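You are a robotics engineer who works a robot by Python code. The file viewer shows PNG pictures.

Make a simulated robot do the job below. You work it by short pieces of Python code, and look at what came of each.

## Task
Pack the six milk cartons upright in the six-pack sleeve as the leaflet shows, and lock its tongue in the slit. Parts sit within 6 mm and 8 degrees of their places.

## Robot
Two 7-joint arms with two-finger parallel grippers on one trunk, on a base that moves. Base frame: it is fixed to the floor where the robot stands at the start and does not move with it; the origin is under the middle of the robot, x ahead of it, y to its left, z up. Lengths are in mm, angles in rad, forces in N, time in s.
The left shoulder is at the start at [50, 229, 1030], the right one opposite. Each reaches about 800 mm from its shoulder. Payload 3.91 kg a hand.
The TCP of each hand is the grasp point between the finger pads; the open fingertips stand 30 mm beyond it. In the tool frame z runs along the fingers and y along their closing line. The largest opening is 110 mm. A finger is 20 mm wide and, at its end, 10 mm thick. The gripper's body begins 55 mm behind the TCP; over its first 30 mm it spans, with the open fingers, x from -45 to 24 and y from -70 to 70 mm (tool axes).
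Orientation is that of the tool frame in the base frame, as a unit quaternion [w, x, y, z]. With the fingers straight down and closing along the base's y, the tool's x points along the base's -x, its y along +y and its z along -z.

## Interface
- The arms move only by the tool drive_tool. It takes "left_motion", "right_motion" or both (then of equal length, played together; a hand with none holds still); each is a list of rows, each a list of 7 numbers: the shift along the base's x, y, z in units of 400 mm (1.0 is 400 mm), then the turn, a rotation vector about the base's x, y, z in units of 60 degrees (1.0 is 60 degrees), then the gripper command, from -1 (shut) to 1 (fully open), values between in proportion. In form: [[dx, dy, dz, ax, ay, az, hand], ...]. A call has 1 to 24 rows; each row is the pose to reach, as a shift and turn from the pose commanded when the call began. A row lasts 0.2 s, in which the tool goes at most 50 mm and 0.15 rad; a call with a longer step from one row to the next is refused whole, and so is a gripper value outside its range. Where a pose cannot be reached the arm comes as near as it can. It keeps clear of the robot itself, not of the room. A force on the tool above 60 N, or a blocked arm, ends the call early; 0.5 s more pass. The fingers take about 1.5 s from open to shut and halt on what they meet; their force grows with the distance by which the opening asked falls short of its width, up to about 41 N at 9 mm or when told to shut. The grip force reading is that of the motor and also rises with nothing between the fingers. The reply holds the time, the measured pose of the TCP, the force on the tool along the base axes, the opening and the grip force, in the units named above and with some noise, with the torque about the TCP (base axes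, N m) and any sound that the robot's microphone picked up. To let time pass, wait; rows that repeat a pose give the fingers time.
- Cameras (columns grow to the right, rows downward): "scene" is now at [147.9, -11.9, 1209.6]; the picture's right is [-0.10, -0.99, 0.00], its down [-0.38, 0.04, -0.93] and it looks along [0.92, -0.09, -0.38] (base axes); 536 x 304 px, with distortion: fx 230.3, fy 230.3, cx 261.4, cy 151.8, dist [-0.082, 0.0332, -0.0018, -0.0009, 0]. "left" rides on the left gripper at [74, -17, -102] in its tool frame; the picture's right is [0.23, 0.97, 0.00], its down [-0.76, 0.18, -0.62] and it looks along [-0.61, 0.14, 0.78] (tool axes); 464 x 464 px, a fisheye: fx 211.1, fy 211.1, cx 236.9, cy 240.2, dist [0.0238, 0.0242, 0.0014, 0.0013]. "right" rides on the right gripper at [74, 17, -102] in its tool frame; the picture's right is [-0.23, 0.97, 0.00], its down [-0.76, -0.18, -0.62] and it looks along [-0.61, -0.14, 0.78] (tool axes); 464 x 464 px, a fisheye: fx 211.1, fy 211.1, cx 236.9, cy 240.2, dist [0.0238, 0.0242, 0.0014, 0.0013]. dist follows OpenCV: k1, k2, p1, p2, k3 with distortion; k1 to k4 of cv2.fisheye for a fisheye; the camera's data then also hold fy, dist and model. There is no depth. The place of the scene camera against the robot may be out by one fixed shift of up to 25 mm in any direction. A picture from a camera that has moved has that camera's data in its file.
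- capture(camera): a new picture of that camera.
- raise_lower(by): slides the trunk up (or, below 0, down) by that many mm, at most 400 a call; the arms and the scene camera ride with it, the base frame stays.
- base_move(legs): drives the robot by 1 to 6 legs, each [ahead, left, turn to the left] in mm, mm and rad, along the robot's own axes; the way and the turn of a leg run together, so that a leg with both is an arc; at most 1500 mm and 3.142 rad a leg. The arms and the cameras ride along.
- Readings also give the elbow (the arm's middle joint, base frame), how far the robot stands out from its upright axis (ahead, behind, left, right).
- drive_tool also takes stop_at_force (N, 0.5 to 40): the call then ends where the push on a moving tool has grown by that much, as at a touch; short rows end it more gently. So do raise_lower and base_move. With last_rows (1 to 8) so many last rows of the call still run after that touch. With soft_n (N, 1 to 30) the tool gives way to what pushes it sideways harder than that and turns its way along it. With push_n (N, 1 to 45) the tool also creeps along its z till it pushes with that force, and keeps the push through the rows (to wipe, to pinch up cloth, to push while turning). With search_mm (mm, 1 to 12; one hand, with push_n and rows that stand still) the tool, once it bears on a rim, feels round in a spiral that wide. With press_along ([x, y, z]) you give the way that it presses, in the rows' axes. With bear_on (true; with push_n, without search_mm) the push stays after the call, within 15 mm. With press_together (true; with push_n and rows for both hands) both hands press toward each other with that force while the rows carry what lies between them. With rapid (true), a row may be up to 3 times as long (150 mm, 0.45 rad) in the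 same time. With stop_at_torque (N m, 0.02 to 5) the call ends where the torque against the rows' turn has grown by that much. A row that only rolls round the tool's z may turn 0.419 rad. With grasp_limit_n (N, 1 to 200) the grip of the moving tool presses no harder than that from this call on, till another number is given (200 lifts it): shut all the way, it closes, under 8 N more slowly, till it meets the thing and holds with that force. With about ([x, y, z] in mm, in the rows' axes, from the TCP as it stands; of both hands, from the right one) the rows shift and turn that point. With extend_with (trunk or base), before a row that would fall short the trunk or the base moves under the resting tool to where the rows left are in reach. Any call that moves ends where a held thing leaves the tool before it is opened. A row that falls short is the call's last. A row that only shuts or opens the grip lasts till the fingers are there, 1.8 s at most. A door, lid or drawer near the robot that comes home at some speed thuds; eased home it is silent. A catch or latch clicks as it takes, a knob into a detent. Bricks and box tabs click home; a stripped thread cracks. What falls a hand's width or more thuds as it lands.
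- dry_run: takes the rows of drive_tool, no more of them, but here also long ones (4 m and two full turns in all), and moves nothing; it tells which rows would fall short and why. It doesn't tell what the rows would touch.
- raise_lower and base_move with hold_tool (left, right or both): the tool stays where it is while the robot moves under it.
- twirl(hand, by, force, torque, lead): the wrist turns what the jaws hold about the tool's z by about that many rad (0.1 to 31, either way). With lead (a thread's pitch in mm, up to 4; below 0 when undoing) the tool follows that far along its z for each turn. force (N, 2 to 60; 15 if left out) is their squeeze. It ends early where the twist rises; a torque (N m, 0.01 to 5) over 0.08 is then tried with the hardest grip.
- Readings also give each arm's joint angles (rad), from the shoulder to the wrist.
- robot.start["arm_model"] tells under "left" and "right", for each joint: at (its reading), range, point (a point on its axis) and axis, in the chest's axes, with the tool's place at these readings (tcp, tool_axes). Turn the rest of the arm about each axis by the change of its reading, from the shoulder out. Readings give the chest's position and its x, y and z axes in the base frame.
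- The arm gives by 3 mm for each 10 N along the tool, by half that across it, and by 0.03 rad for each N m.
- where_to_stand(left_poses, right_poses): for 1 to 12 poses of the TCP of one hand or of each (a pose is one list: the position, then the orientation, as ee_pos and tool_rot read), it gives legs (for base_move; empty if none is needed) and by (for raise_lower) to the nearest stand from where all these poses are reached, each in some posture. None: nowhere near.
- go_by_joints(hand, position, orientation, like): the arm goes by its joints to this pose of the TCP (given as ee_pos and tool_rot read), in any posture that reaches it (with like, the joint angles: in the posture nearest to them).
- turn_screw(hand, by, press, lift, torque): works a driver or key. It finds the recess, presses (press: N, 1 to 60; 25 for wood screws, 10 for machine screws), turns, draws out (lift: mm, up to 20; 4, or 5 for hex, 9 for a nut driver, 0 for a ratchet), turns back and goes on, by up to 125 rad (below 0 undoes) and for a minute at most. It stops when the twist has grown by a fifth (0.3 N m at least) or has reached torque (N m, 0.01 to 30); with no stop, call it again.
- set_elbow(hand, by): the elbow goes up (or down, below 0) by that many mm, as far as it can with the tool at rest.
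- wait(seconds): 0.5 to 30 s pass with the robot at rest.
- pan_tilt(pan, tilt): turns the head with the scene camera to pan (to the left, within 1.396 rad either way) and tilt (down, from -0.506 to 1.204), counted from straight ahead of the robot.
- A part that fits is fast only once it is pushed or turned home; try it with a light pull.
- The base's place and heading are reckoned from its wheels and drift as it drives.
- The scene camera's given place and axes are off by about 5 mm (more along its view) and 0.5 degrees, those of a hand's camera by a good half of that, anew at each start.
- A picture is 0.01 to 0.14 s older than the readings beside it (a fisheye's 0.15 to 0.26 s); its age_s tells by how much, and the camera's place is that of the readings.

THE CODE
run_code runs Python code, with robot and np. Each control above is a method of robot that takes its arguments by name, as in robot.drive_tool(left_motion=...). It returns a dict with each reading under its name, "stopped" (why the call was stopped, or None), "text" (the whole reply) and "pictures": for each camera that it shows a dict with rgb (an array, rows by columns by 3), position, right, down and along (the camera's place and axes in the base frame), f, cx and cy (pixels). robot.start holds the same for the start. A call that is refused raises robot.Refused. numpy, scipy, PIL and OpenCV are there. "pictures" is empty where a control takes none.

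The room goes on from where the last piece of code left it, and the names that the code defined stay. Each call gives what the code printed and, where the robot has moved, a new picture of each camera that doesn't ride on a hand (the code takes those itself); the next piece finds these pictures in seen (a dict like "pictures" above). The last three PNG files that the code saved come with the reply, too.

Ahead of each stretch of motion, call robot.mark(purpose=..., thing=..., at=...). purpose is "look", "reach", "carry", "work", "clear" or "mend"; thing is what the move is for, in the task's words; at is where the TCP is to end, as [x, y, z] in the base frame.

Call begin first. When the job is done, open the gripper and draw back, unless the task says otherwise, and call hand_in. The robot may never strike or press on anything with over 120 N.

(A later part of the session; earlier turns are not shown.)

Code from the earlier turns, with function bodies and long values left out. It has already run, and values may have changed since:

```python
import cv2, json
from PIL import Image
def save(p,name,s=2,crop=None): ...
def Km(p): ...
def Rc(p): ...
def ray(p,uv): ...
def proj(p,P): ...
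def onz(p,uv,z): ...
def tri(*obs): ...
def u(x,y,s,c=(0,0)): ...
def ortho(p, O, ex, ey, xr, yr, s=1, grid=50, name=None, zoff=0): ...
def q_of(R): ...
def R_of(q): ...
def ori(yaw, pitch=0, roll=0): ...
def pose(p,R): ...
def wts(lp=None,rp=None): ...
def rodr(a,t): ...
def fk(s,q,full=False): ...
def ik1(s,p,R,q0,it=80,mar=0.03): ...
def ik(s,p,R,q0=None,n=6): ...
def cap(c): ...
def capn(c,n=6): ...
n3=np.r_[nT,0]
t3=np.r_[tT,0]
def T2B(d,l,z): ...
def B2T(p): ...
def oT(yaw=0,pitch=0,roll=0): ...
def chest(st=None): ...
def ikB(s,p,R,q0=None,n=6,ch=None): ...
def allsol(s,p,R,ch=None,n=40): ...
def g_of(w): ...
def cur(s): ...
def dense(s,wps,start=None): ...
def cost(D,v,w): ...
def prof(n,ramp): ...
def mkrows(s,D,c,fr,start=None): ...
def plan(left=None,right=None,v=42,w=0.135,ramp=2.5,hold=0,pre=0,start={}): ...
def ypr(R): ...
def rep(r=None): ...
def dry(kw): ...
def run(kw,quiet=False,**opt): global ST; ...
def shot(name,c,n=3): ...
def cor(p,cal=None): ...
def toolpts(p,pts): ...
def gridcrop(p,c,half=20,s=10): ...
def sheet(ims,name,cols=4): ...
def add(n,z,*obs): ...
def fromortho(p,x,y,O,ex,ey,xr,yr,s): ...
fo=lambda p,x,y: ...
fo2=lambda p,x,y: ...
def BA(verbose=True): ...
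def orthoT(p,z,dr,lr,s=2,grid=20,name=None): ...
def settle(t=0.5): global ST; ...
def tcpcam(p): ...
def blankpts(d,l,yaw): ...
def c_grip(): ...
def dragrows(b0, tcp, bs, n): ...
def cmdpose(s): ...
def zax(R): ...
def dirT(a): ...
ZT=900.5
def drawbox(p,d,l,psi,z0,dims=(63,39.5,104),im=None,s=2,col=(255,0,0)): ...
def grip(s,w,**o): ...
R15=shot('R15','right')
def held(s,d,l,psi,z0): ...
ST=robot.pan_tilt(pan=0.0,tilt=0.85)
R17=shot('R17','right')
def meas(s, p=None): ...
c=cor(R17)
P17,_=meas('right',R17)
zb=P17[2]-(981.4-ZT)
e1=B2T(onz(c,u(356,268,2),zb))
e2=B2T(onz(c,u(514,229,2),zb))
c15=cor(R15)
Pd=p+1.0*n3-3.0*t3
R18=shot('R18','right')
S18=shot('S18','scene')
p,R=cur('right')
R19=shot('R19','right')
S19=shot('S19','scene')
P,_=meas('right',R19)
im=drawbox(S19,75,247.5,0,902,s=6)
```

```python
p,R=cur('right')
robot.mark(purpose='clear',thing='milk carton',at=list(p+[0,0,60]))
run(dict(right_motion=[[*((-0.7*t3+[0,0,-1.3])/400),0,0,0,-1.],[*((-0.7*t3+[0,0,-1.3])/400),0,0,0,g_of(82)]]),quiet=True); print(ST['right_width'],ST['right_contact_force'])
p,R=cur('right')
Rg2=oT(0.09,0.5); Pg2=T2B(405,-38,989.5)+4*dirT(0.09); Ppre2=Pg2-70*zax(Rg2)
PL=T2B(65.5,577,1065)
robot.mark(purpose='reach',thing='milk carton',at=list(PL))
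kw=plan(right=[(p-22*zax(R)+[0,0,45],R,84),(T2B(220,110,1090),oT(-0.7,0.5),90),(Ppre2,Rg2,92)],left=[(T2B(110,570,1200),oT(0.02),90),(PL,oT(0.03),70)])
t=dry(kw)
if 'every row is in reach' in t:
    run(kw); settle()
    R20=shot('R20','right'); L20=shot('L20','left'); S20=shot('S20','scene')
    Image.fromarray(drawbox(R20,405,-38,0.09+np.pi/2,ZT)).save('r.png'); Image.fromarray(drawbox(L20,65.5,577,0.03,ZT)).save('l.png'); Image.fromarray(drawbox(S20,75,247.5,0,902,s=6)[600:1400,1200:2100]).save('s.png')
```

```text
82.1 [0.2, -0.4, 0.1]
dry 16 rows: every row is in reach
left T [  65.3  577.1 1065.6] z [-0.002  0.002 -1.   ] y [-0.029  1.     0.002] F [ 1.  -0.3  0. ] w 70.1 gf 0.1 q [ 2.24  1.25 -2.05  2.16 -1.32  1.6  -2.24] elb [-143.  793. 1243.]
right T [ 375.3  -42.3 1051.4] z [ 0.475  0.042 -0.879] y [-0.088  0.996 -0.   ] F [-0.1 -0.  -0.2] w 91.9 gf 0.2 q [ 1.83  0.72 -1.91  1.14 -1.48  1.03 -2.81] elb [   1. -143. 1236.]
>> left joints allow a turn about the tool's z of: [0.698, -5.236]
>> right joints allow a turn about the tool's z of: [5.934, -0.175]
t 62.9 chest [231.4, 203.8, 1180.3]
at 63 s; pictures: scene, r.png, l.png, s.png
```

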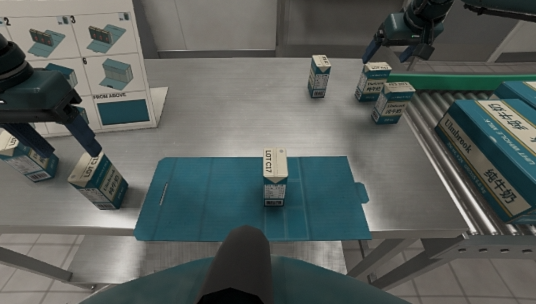

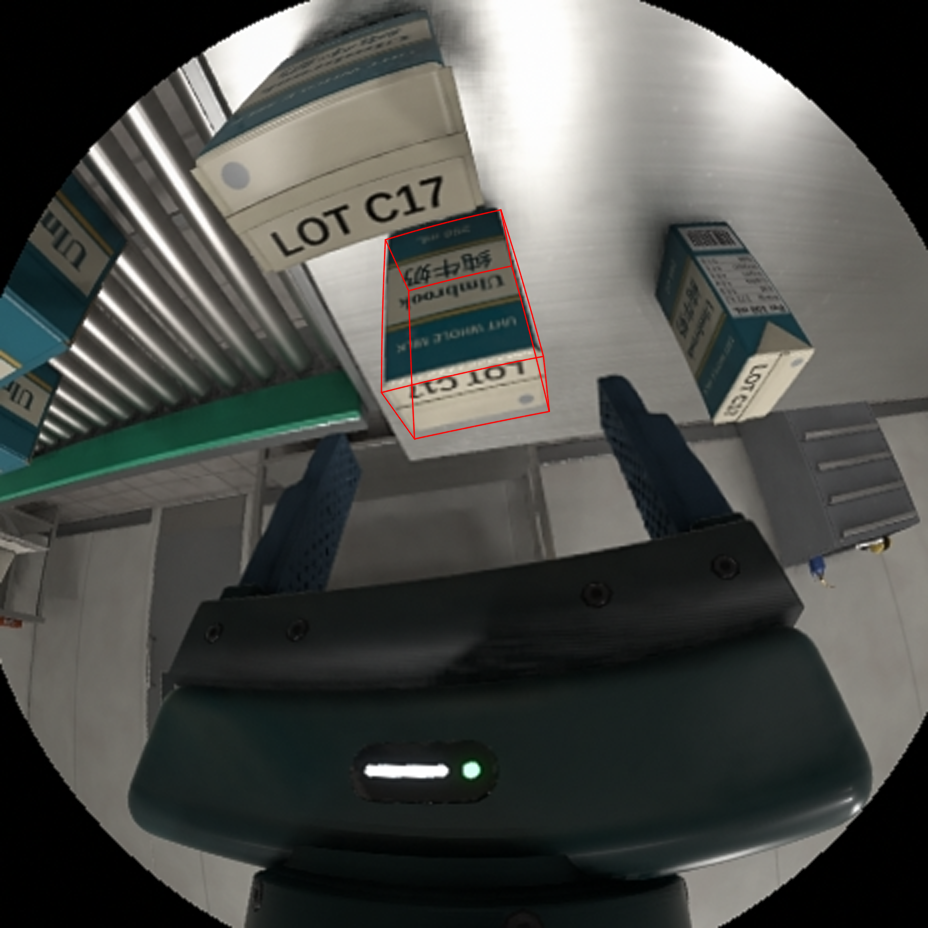

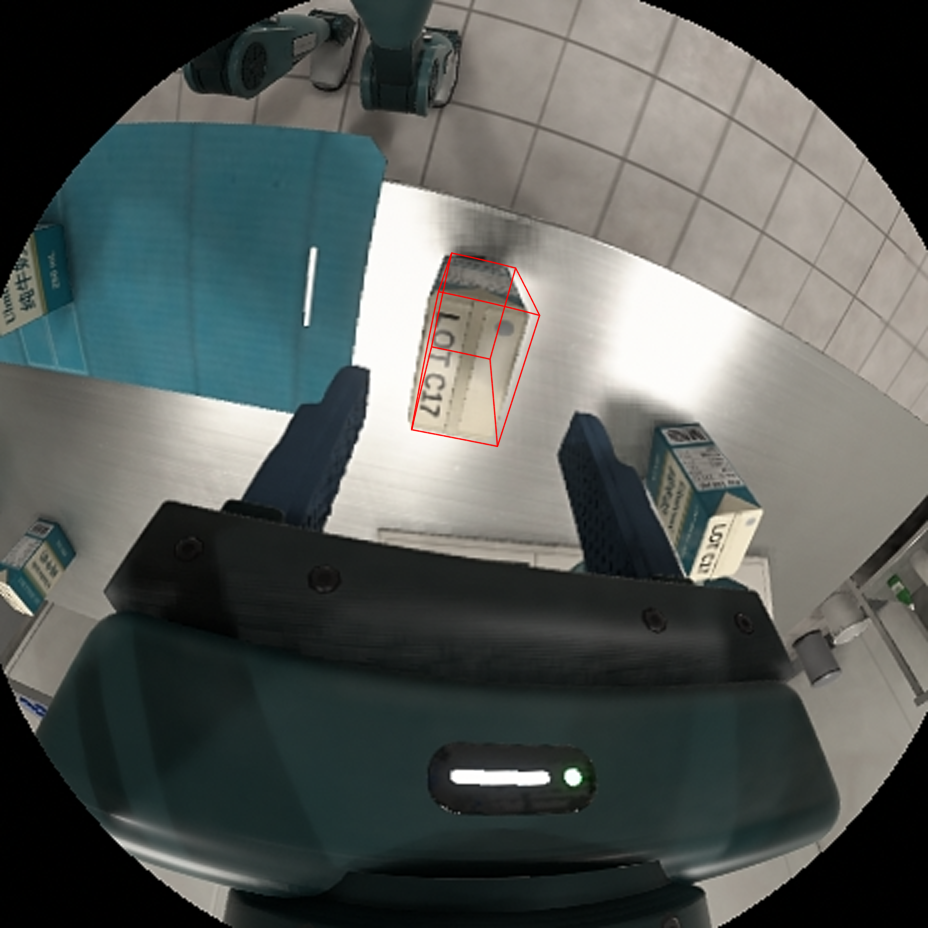

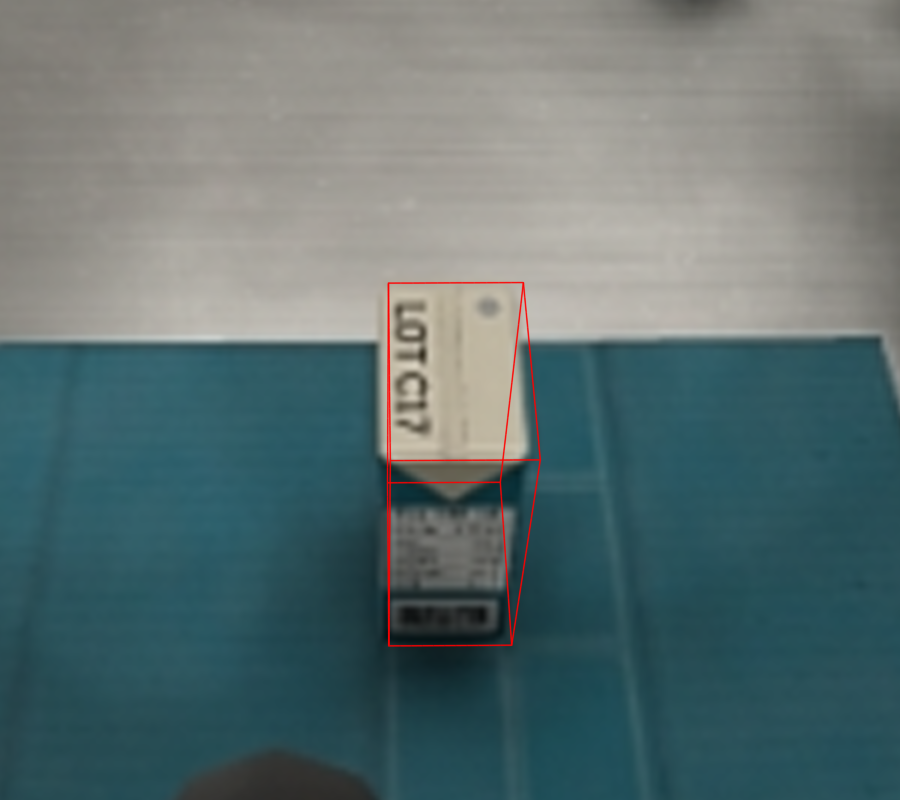

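```python
sheet([orthoT(L20,1004,(10,120),(520,630),6,10),orthoT(L20,ZT,(10,120),(520,630),6,10),orthoT(R20,1004,(260,440),(-110,20),3.6,10),orthoT(L20,902,(-40,190),(220,520),2.5,20)],'o.png',2)
```

```text
at 63 s; pictures: o.png
```

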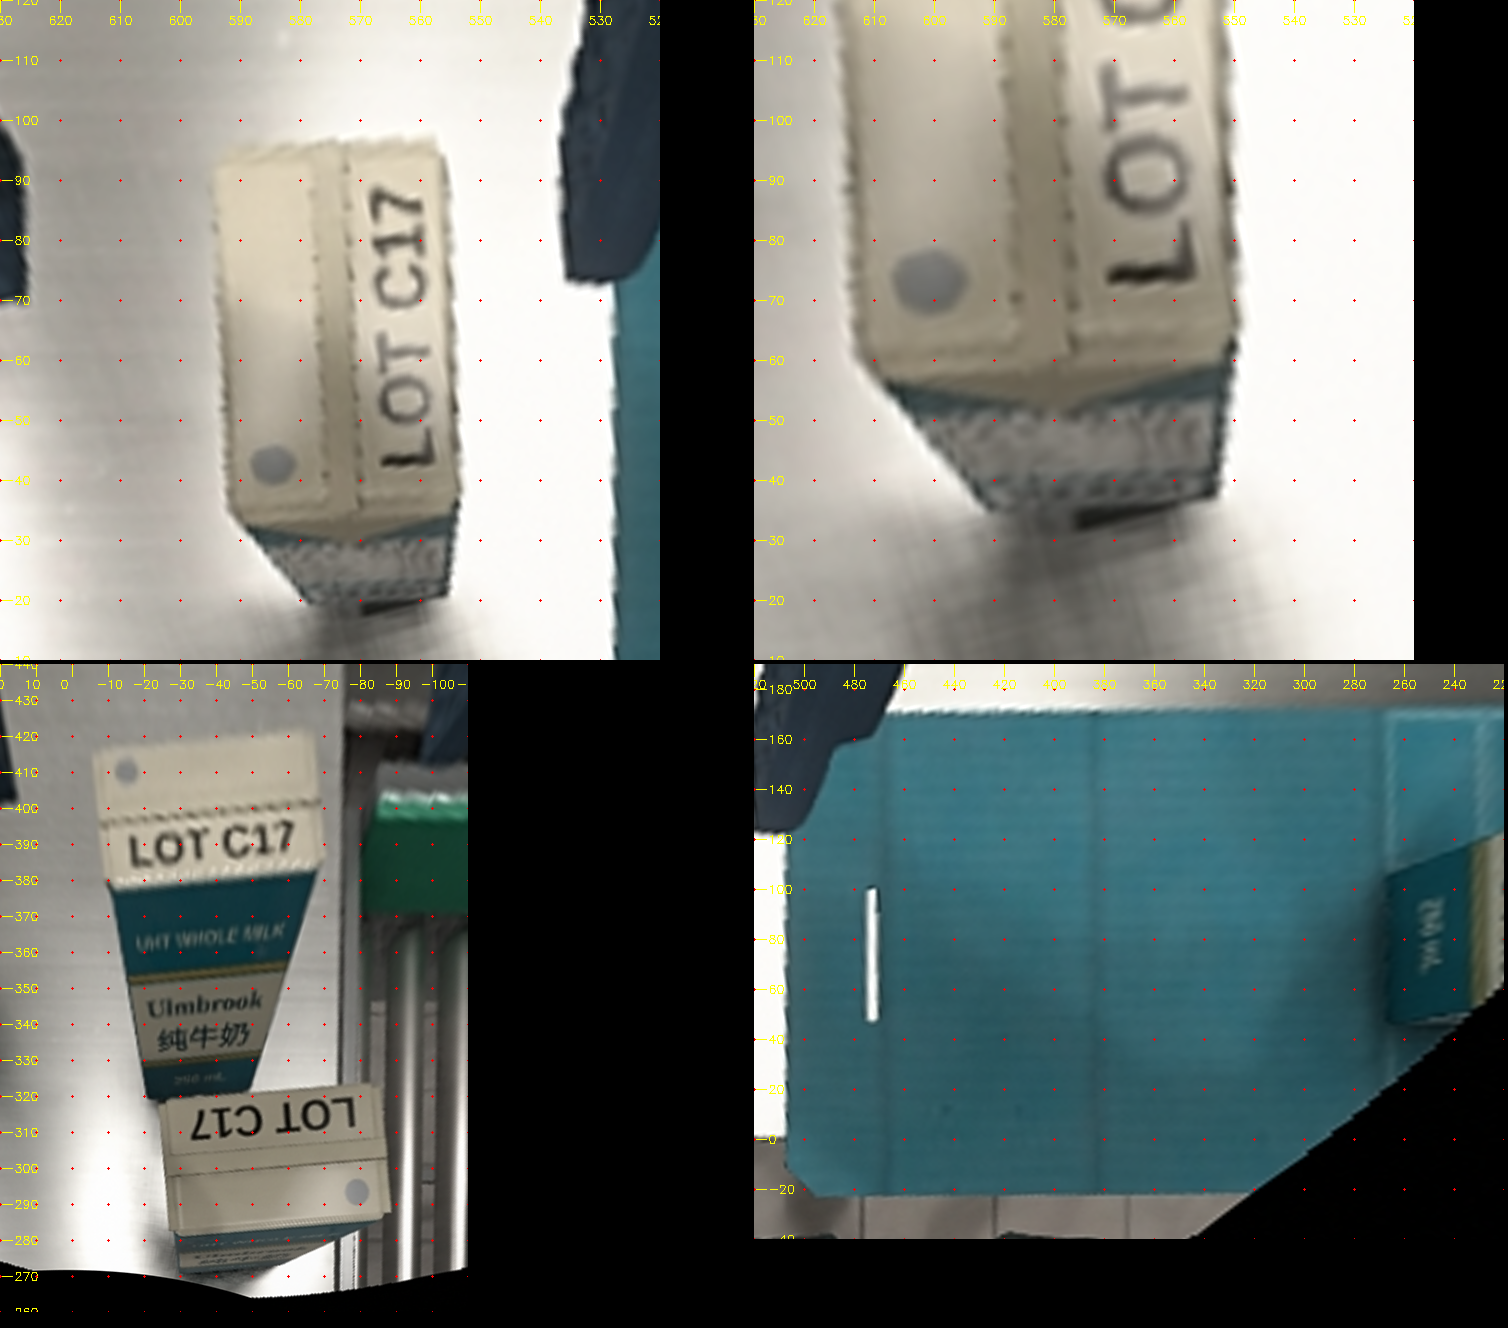

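```python
Pg=T2B(66,573.7,985)
robot.mark(purpose='reach',thing='milk carton',at=list(Pg))
run(plan(left=[(T2B(66,573.9,1030),oT(0.04),64),(Pg,oT(0.04),58)],v=28),quiet=True)
grip('left',0,grasp_limit_n=18)
L21=shot('L21','left'); PL1,_=meas('left',L21); print(B2T(PL1))
if 36<ST['left_width']<43:
    robot.mark(purpose='carry',thing='milk carton',at=list(T2B(11.5,247.5,986.5)))
    kw=plan(left=[(T2B(62,560,1008),oT(0.035),0),(T2B(15,380,1015),oT(0.0),0),(T2B(4,247.5,994),oT(0),0)],v=38); t=dry(kw)
    if 'every row is in reach' in t:
        run(kw); settle()
        L22=shot('L22','left'); S22=shot('S22','scene'); save(L22,'l.png',2); save(S22,'s.png',6,(200,110,350,260)); save(L21,'l0.png',2)
```

```text
left T [ 66.  574.5 984.4] z [ 0.  0. -1.] y [-0.043  0.999  0.   ] F [ 0.8 -0.9  0.5] w 39.9 gf 16.0 q [ 2.06  1.25 -2.14  2.2  -1.51  1.4  -2.2 ] elb [-133.  797. 1224.]
right T [ 375.1  -42.2 1051.3] z [ 0.475  0.042 -0.879] y [-0.088  0.996 -0.   ] F [ 0.8 -0.2 -0.4] w 91.9 gf 0.0 q [ 1.84  0.72 -1.93  1.14 -1.47  1.02 -2.8 ] elb [  -2. -143. 1238.]
>> left joints allow a turn about the tool's z of: [0.698, -5.061]
t 66.4 chest [232.2, 203.8, 1180.9]
[ 65.481 574.021 984.1  ]
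dry 12 rows: every row is in reach
left T [  2.6 247.8 992.7] z [ 0.004 -0.007 -1.   ] y [-0.005  1.    -0.007] F [ 0.4  0.7 -2.6] w 39.9 gf 16.6 q [ 1.94  0.13 -1.86  2.04 -1.34  1.19 -1.32] elb [  53.  526. 1286.]
right T [ 375.3  -42.1 1051.2] z [ 0.475  0.042 -0.879] y [-0.088  0.996 -0.   ] F [0.6 0.6 0.2] w 91.9 gf 0.0 q [ 1.84  0.72 -1.93  1.14 -1.47  1.01 -2.8 ] elb [  -2. -143. 1238.]
>> left joints allow a turn about the tool's z of: [1.571, -4.887]
t 69.4 chest [232.3, 204.3, 1181.5]
at 70 s; pictures: scene, l.png, s.png, l0.png
```

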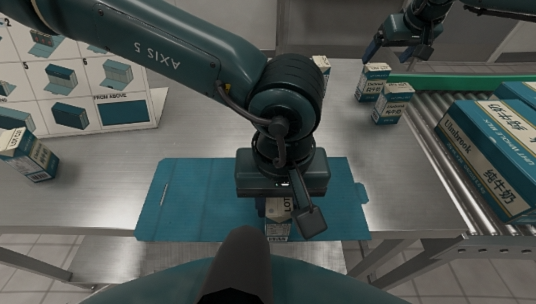

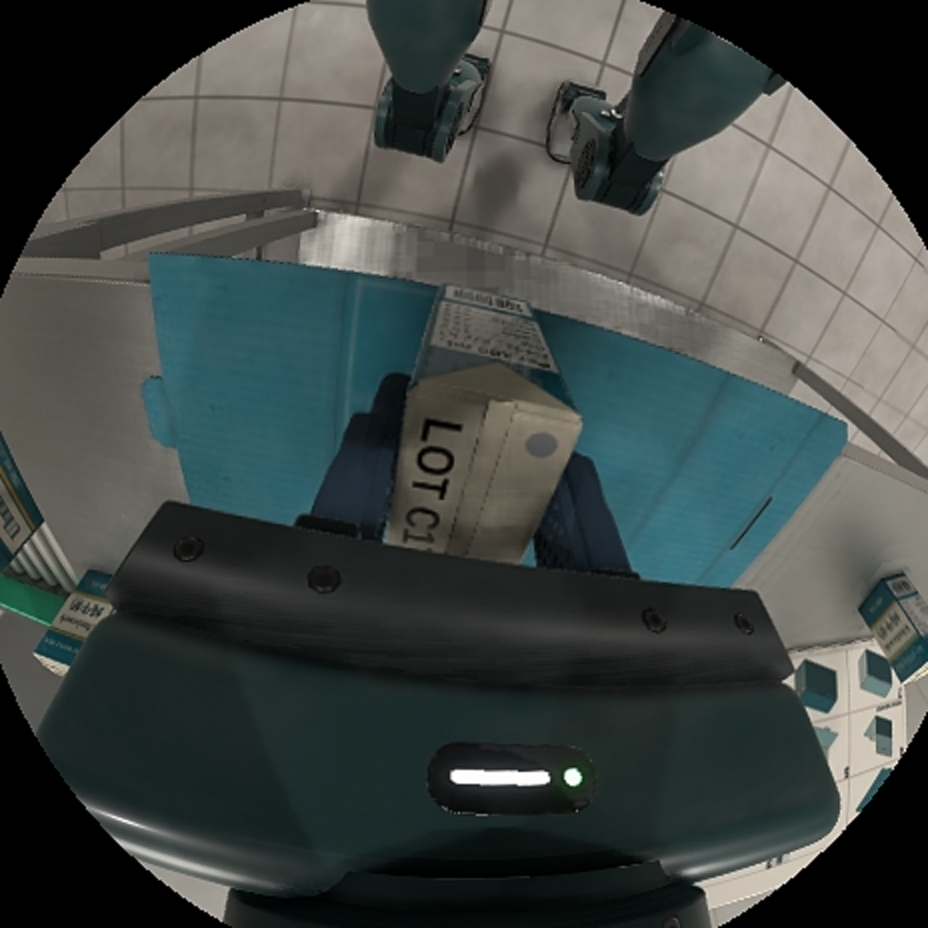

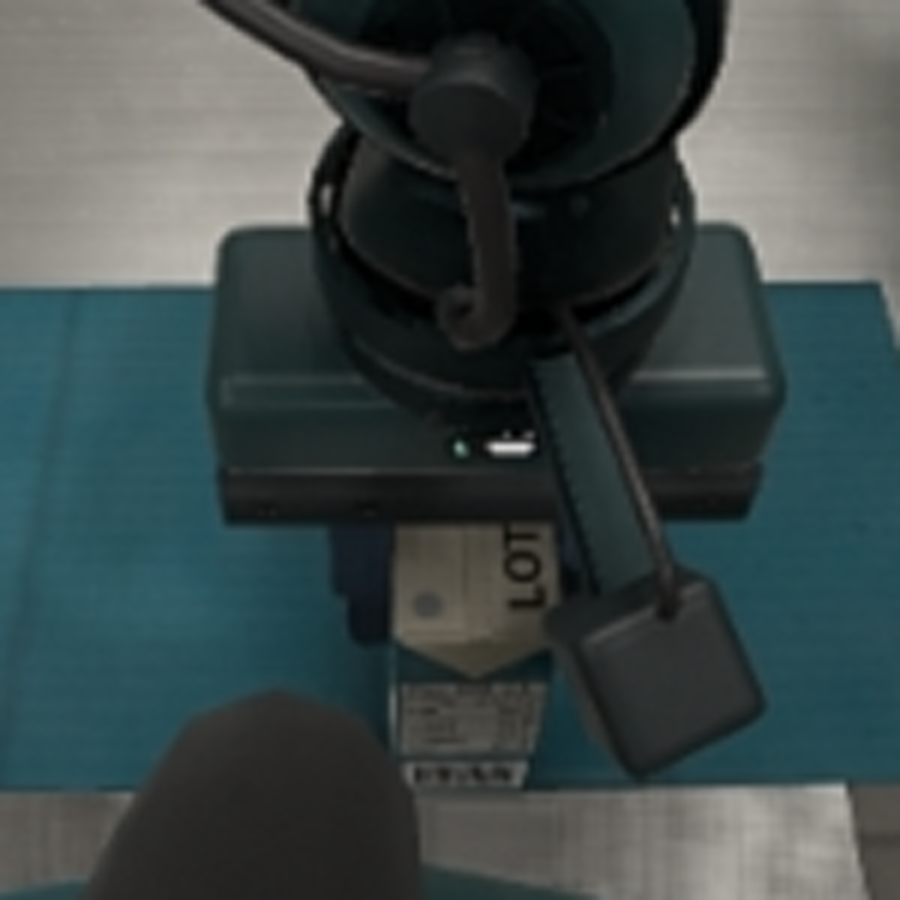

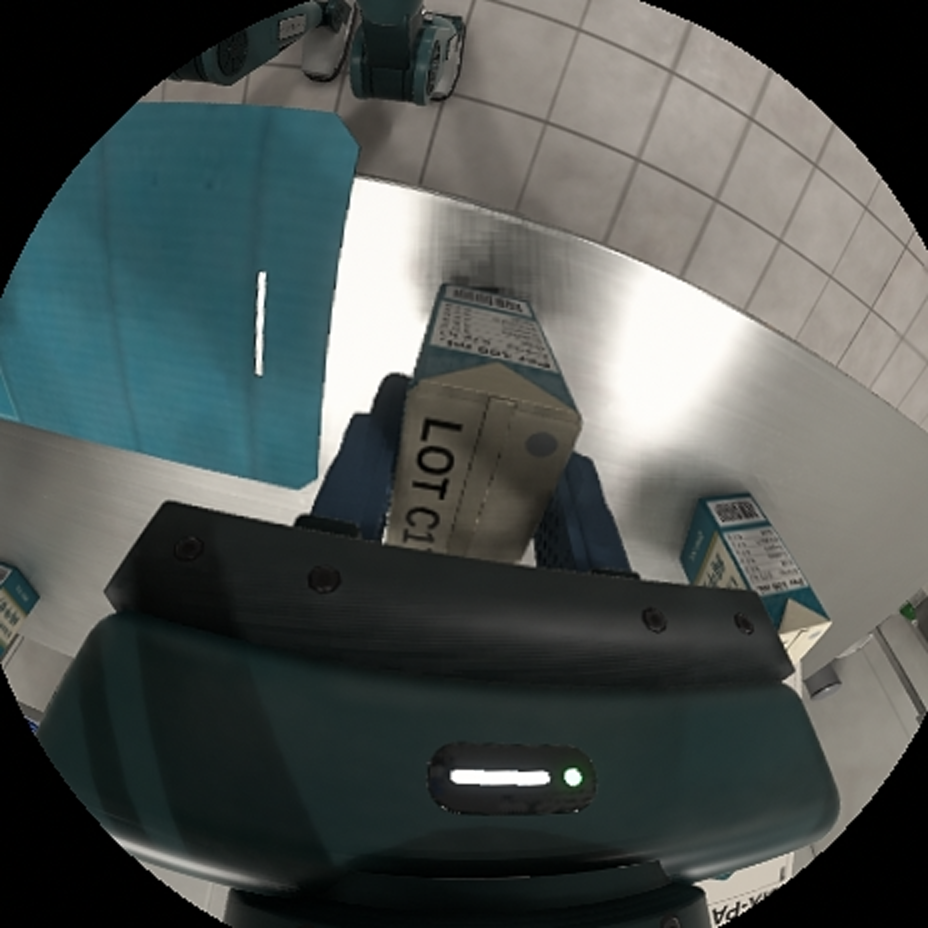

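```python
P,_=meas('left',L22); zb=P[2]-83.6; print(B2T(P),zb)
def enh(im,g=2.2):
    f=im.astype(float); b=cv2.GaussianBlur(f,(0,0),25); return np.clip((f-b)*g+b*0.6+55,0,255).astype(np.uint8)
sheet([enh(orthoT(L22,902,(-50,40),(160,310),8,10)),orthoT(L22,zb,(-50,0),(160,310),8,10)],'o.png',1)
```

```text
[  2.523 247.375 993.846] 910.2460504746635
at 70 s; pictures: o.png
```

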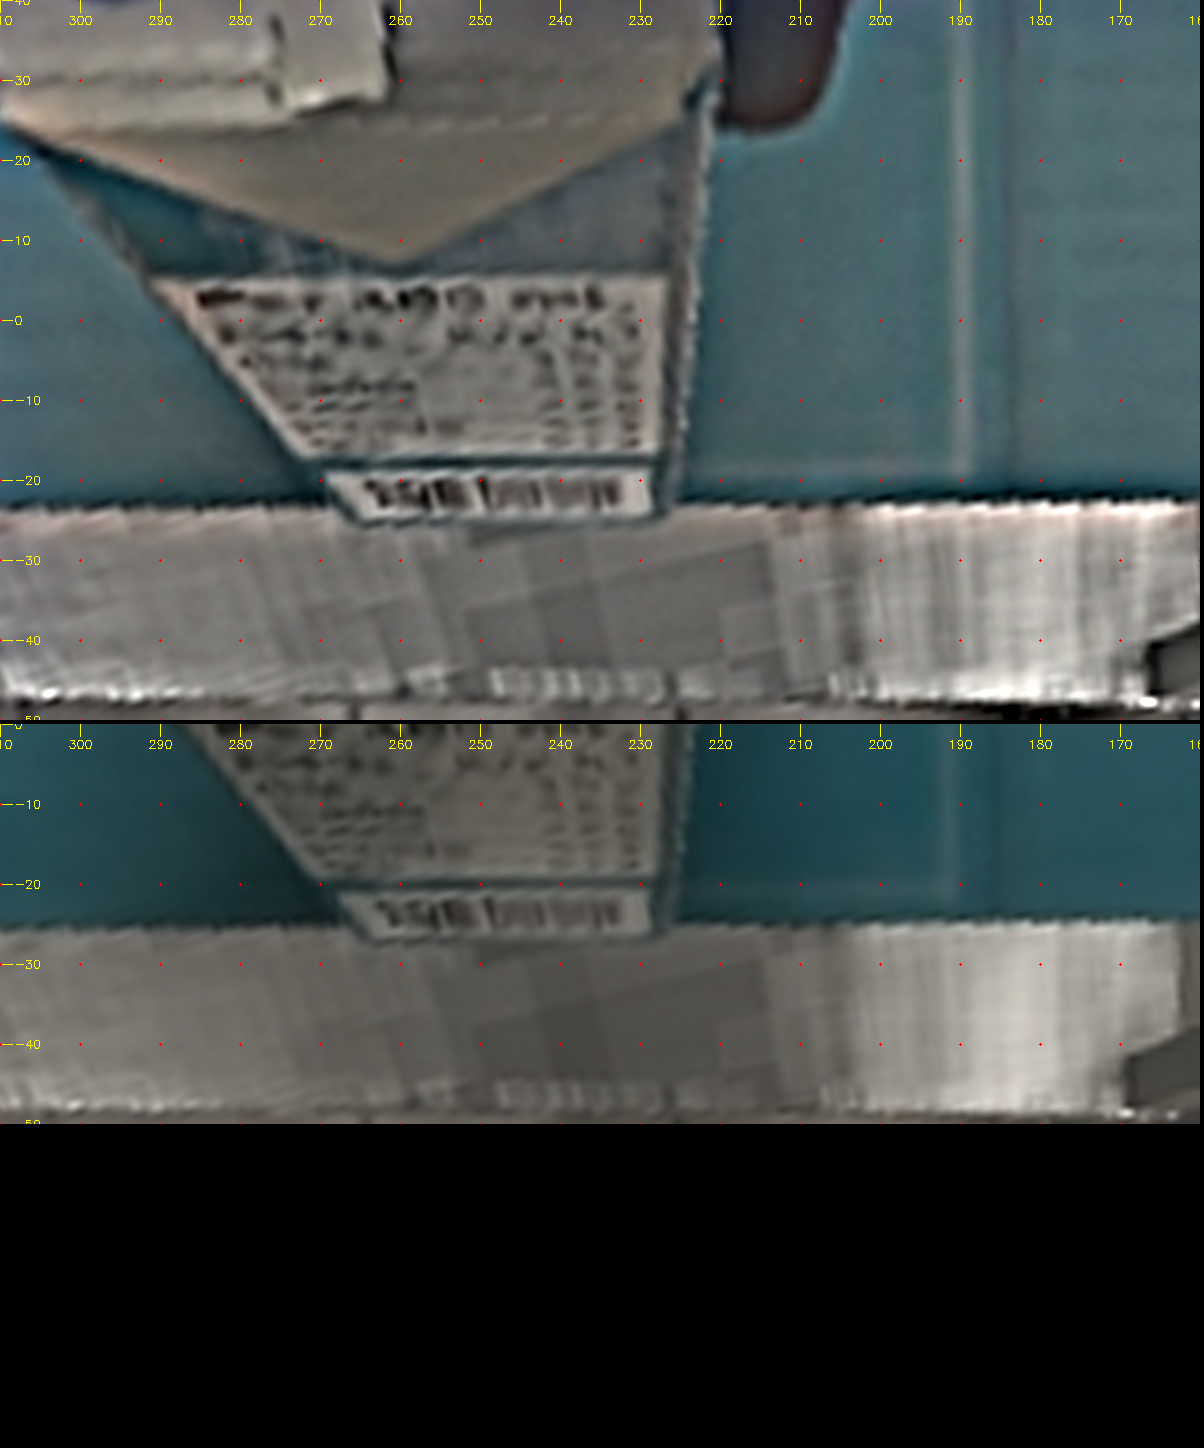

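```python
p,R=cur('left'); dz=985.6-P[2]
run(plan(left=[(p+4.5*n3+1.1*t3+[0,0,dz+3],oT(0),0),(p+5.8*n3+1.1*t3+[0,0,dz],oT(0),0)],v=4,hold=2))
L23=shot('L23','left'); a=enh(orthoT(L23,902,(-50,40),(160,310),8,10)); Image.fromarray(a).save('o.png')
```

```text
left T [  9.7 248.7 986.4] z [ 0.001  0.004 -1.   ] y [0.008 1.    0.004] F [-0.   0.9 -1.5] w 39.9 gf 16.7 q [ 1.93  0.13 -1.88  2.02 -1.35  1.19 -1.35] elb [  51.  525. 1285.]
right T [ 375.2  -42.2 1051.3] z [ 0.475  0.042 -0.879] y [-0.088  0.996 -0.   ] F [ 0.1 -0.4 -1.4] w 91.9 gf 0.0 q [ 1.84  0.72 -1.93  1.14 -1.47  1.01 -2.8 ] elb [  -2. -143. 1238.]
>> left joints allow a turn about the tool's z of: [1.571, -5.061]
t 71.4 chest [232.2, 204.3, 1181.5]
at 71 s; pictures: scene, o.png
```

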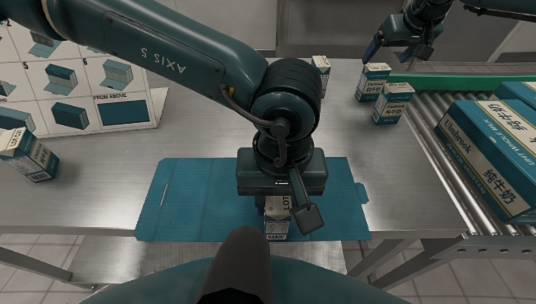

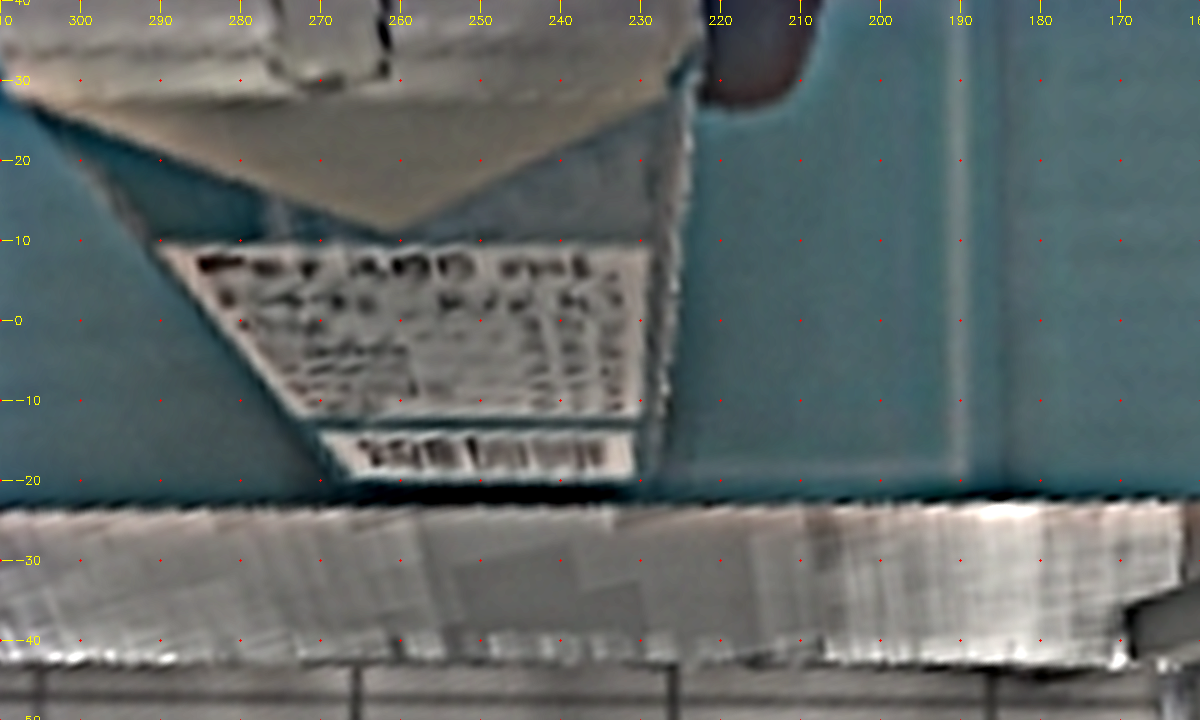

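```python
p,R=cur('left')
robot.mark(purpose='clear',thing='milk carton',at=list(p+[0,0,65]))
run(dict(left_motion=[[0,0,-0.5/400,0,0,0,g_of(58)]]),quiet=True); print(ST['left_width'],ST['left_contact_force'])
p,R=cur('left'); PL=T2B(130,760,1065)
robot.mark(purpose='reach',thing='milk carton',at=list(PL))
kw=plan(left=[(p+[0,0,55],R,60),(T2B(30,330,1075),oT(0.05),64),(T2B(115,690,1080),oT(0.35),70),(PL,oT(0.4),70)],v=46); t=dry(kw)
if 'every row is in reach' in t:
    run(kw); settle()
    L24=shot('L24','left'); S24=shot('S24','scene'); R24=shot('R24','right')
    sheet([orthoT(L24,1003.5,(75,185),(705,815),6,10),drawbox(R24,402,-38,0.09+np.pi/2,ZT,s=1.4)],'o.png',2); save(S24,'s.png',6,(200,110,350,260))
```

```text
57.9 [0.6, -0.2, -0.2]
dry 15 rows: every row is in reach
left T [ 129.5  761.  1063.2] z [-0.005  0.002 -1.   ] y [-0.394  0.919  0.004] F [ 0.1 -0.4  0.7] w 69.8 gf 0.1 q [ 2.06  1.37 -1.92  1.6  -1.47  1.71 -2.52] elb [-163.  806. 1215.]
right T [ 375.1  -42.2 1051.4] z [ 0.475  0.042 -0.879] y [-0.088  0.996 -0.   ] F [-0.7  0.1  0.1] w 91.9 gf 0.1 q [ 1.84  0.72 -1.93  1.14 -1.47  1.02 -2.8 ] elb [  -2. -143. 1238.]
>> left joints allow a turn about the tool's z of: [0.349, -5.411]
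t 75.6 chest [232.9, 204.2, 1179.0]
at 76 s; pictures: scene, o.png, s.png
```

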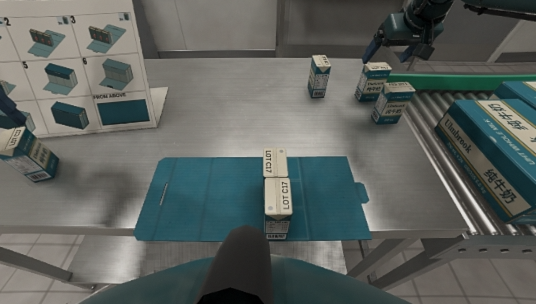

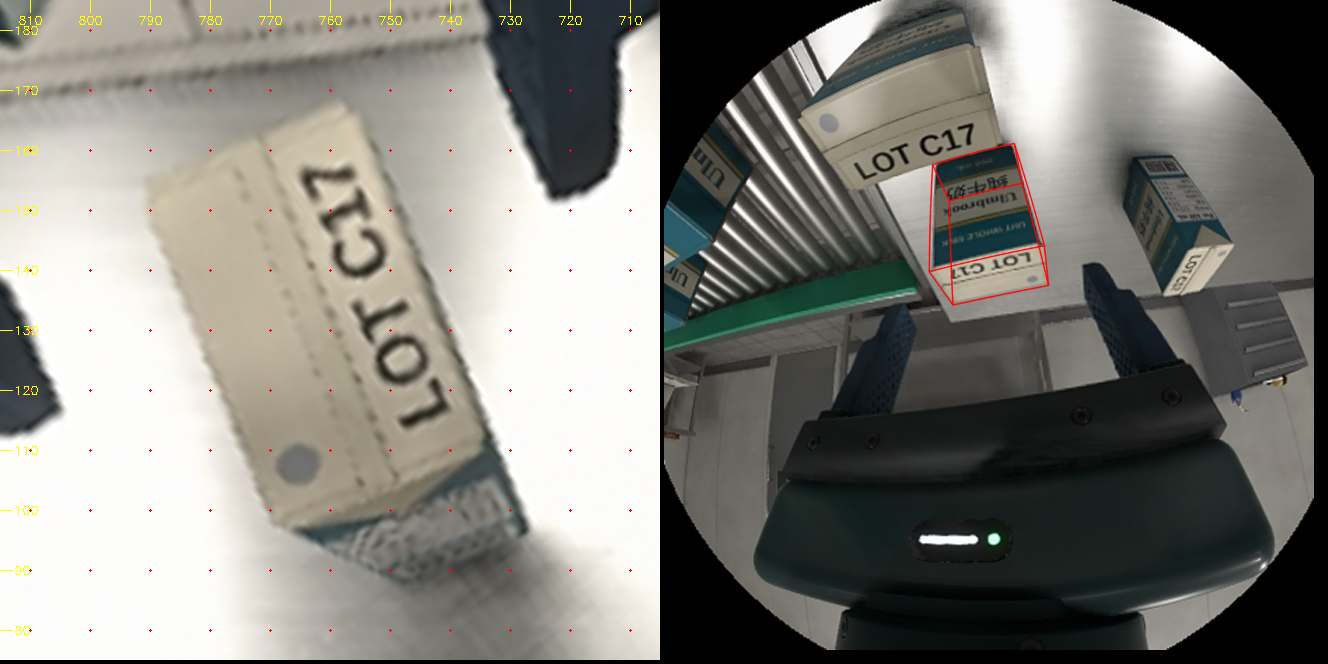

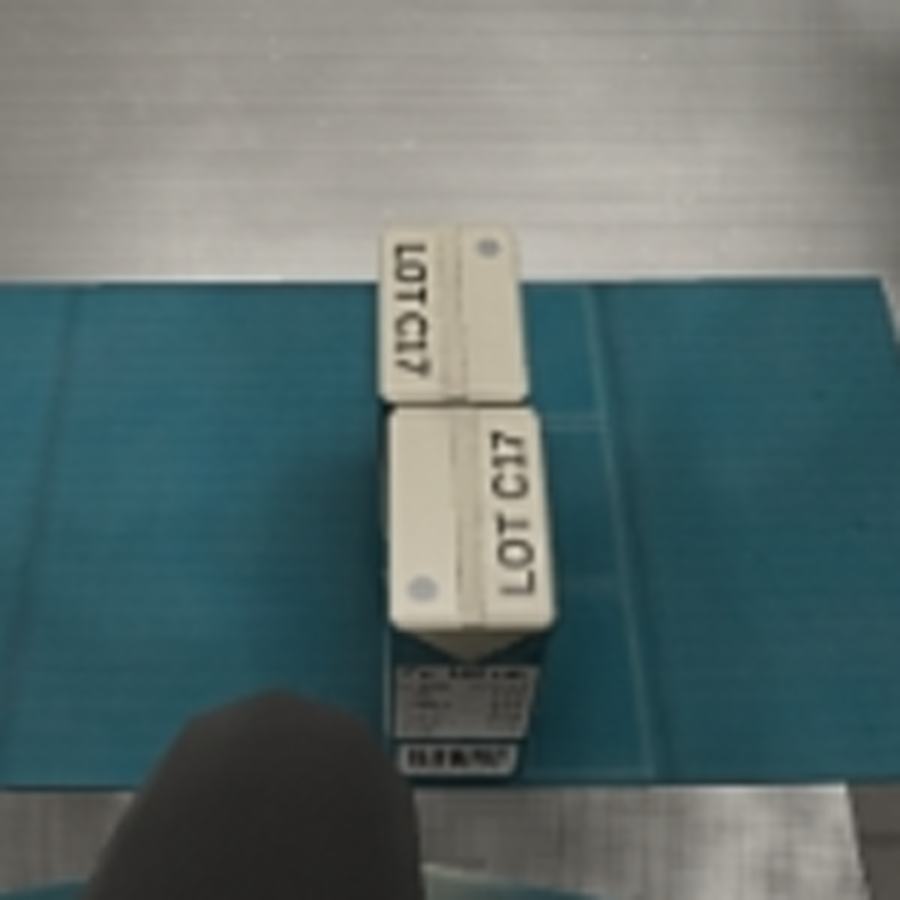

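```python
PgL=T2B(133.3,762.8,985); Rg2=oT(0.09,0.5); Pg2=T2B(402.5,-38,989.5)+4*dirT(0.09)
robot.mark(purpose='reach',thing='milk carton',at=list(PgL))
kw=plan(left=[(T2B(133,762.8,1030),oT(0.38),64),(PgL,oT(0.377),58)],right=[(Pg2-30*zax(Rg2),Rg2,88),(Pg2,Rg2,82)],v=28); t=dry(kw)
if 'every row is in reach' in t:
    run(kw,quiet=True)
    run(dict(left_motion=[[0,0,0,0,0,0,-1.]],right_motion=[[0,0,0,0,0,0,-1.]]),grasp_limit_n=18)
    L25=shot('L25','left'); R25=shot('R25','right'); PL2,_=meas('left',L25); PR2,_=meas('right',R25); print(B2T(PL2),B2T(PR2))
    sheet([cv2.resize(L25['rgb'],None,fx=1.6,fy=1.6),drawbox(R25,402.5,-38,0.09+np.pi/2,ZT,dims=(63,40,103.5),s=1.6)],'l.png',2)
    sheet([orthoT(L25,ZT,(80,130),(715,795),9,10),orthoT(R25,ZT,(360,410),(-80,0),9,10)],'o.png',2)
```

```text
dry 5 rows: every row is in reach
left T [132.8 762.5 985.7] z [ 0.002  0.001 -1.   ] y [-0.366  0.931  0.   ] F [-0.1  0.2  1.2] w 39.9 gf 16.7 q [ 1.95  1.38 -2.03  1.61 -1.51  1.48 -2.55] elb [-165.  805. 1200.]
right T [407.5 -36.1 990.7] z [ 0.481  0.046 -0.875] y [-0.093  0.996  0.002] F [-1.   0.8 -0.4] w 62.9 gf 16.8 q [ 1.67  0.6  -1.91  0.92 -1.45  0.91 -2.9 ] elb [  25. -111. 1200.]
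>> left joints allow a turn about the tool's z of: [0.349, -5.411]
>> right joints allow a turn about the tool's z of: [5.934, 0.0]
t 78.8 chest [232.2, 204.4, 1180.4]
[132.976 762.587 985.524] [407.771 -36.852 990.819]
at 79 s; pictures: scene, l.png, o.png
```

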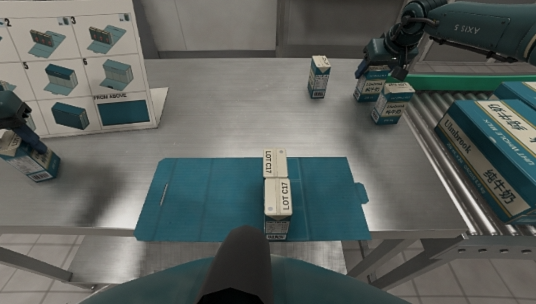

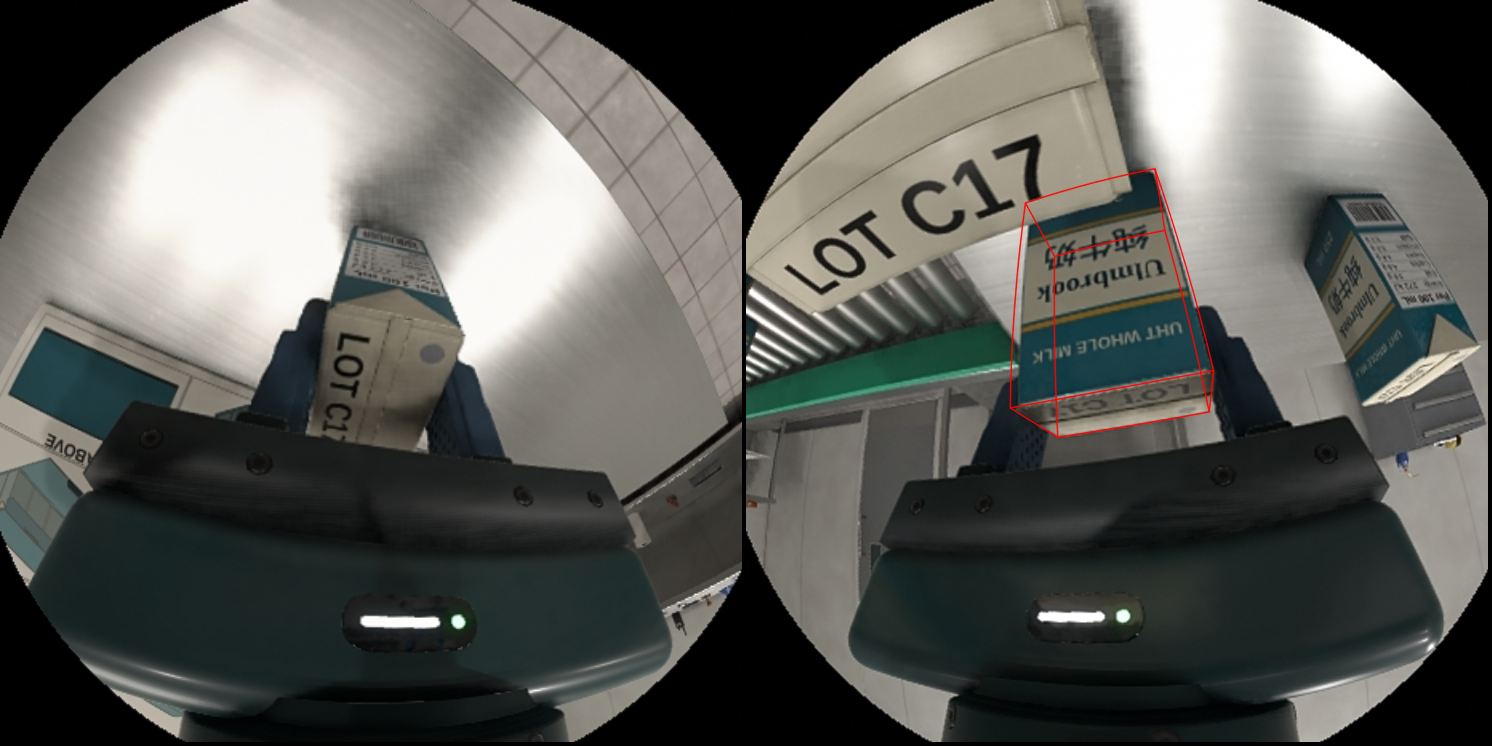

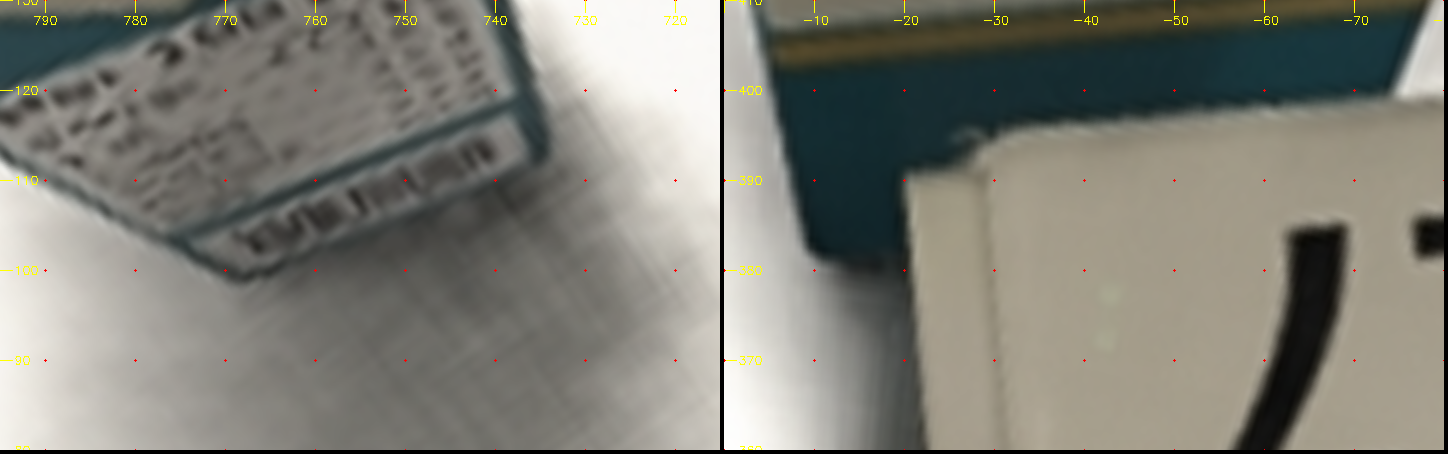

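```python
robot.mark(purpose='carry',thing='milk carton',at=list(T2B(137,248.5,987)))
p,R=cur('right')
kw=plan(left=[(T2B(131,748,1008),oT(0.36),0),(T2B(146,420,1018),oT(0.08),0),(T2B(145,248.5,995),oT(0),0)],
        right=[(p+[0,0,70],R,0),(T2B(385,-30,1118),oT(0.02,0.5),0),(T2B(200,10,1112),oT(-0.8,0.5),0)],v=44); t=dry(kw)
if 'every row is in reach' in t:
    run(kw); settle()
    L26=shot('L26','left'); S26=shot('S26','scene'); save(L26,'l.png',2); P,_=meas('left',L26); print(B2T(P))
    sheet([enh(orthoT(L26,902,(60,200),(160,330),5,10)),orthoT(L26,1005.5+P[2]-987,(50,190),(190,310),5,10),orthoT(L26,1005.5,(50,190),(190,310),5,10)],'o.png',2)
```

```text
dry 14 rows: every row is in reach
left T [145.8 248.1 993.7] z [-0.002 -0.    -1.   ] y [-0.005  1.    -0.   ] F [ 0.1  0.7 -3.3] w 39.9 gf 16.1 q [ 1.82  0.14 -1.85  1.55 -1.31  1.34 -1.79] elb [  62.  530. 1251.]
right T [ 200.    11.8 1110.8] z [ 0.33  -0.349 -0.877] y [ 0.717  0.697 -0.008] F [-0.1 -0.  -2.3] w 62.9 gf 16.0 q [ 2.24  0.77 -2.09  1.89 -1.63  1.53 -1.34] elb [ -50. -151. 1314.]
>> left joints allow a turn about the tool's z of: [1.222, -5.236]
>> right joints allow a turn about the tool's z of: [4.363, -1.571]
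t 82.1 chest [232.5, 203.6, 1178.3]
[146.552 247.479 994.325]
at 83 s; pictures: scene, l.png, o.png
```

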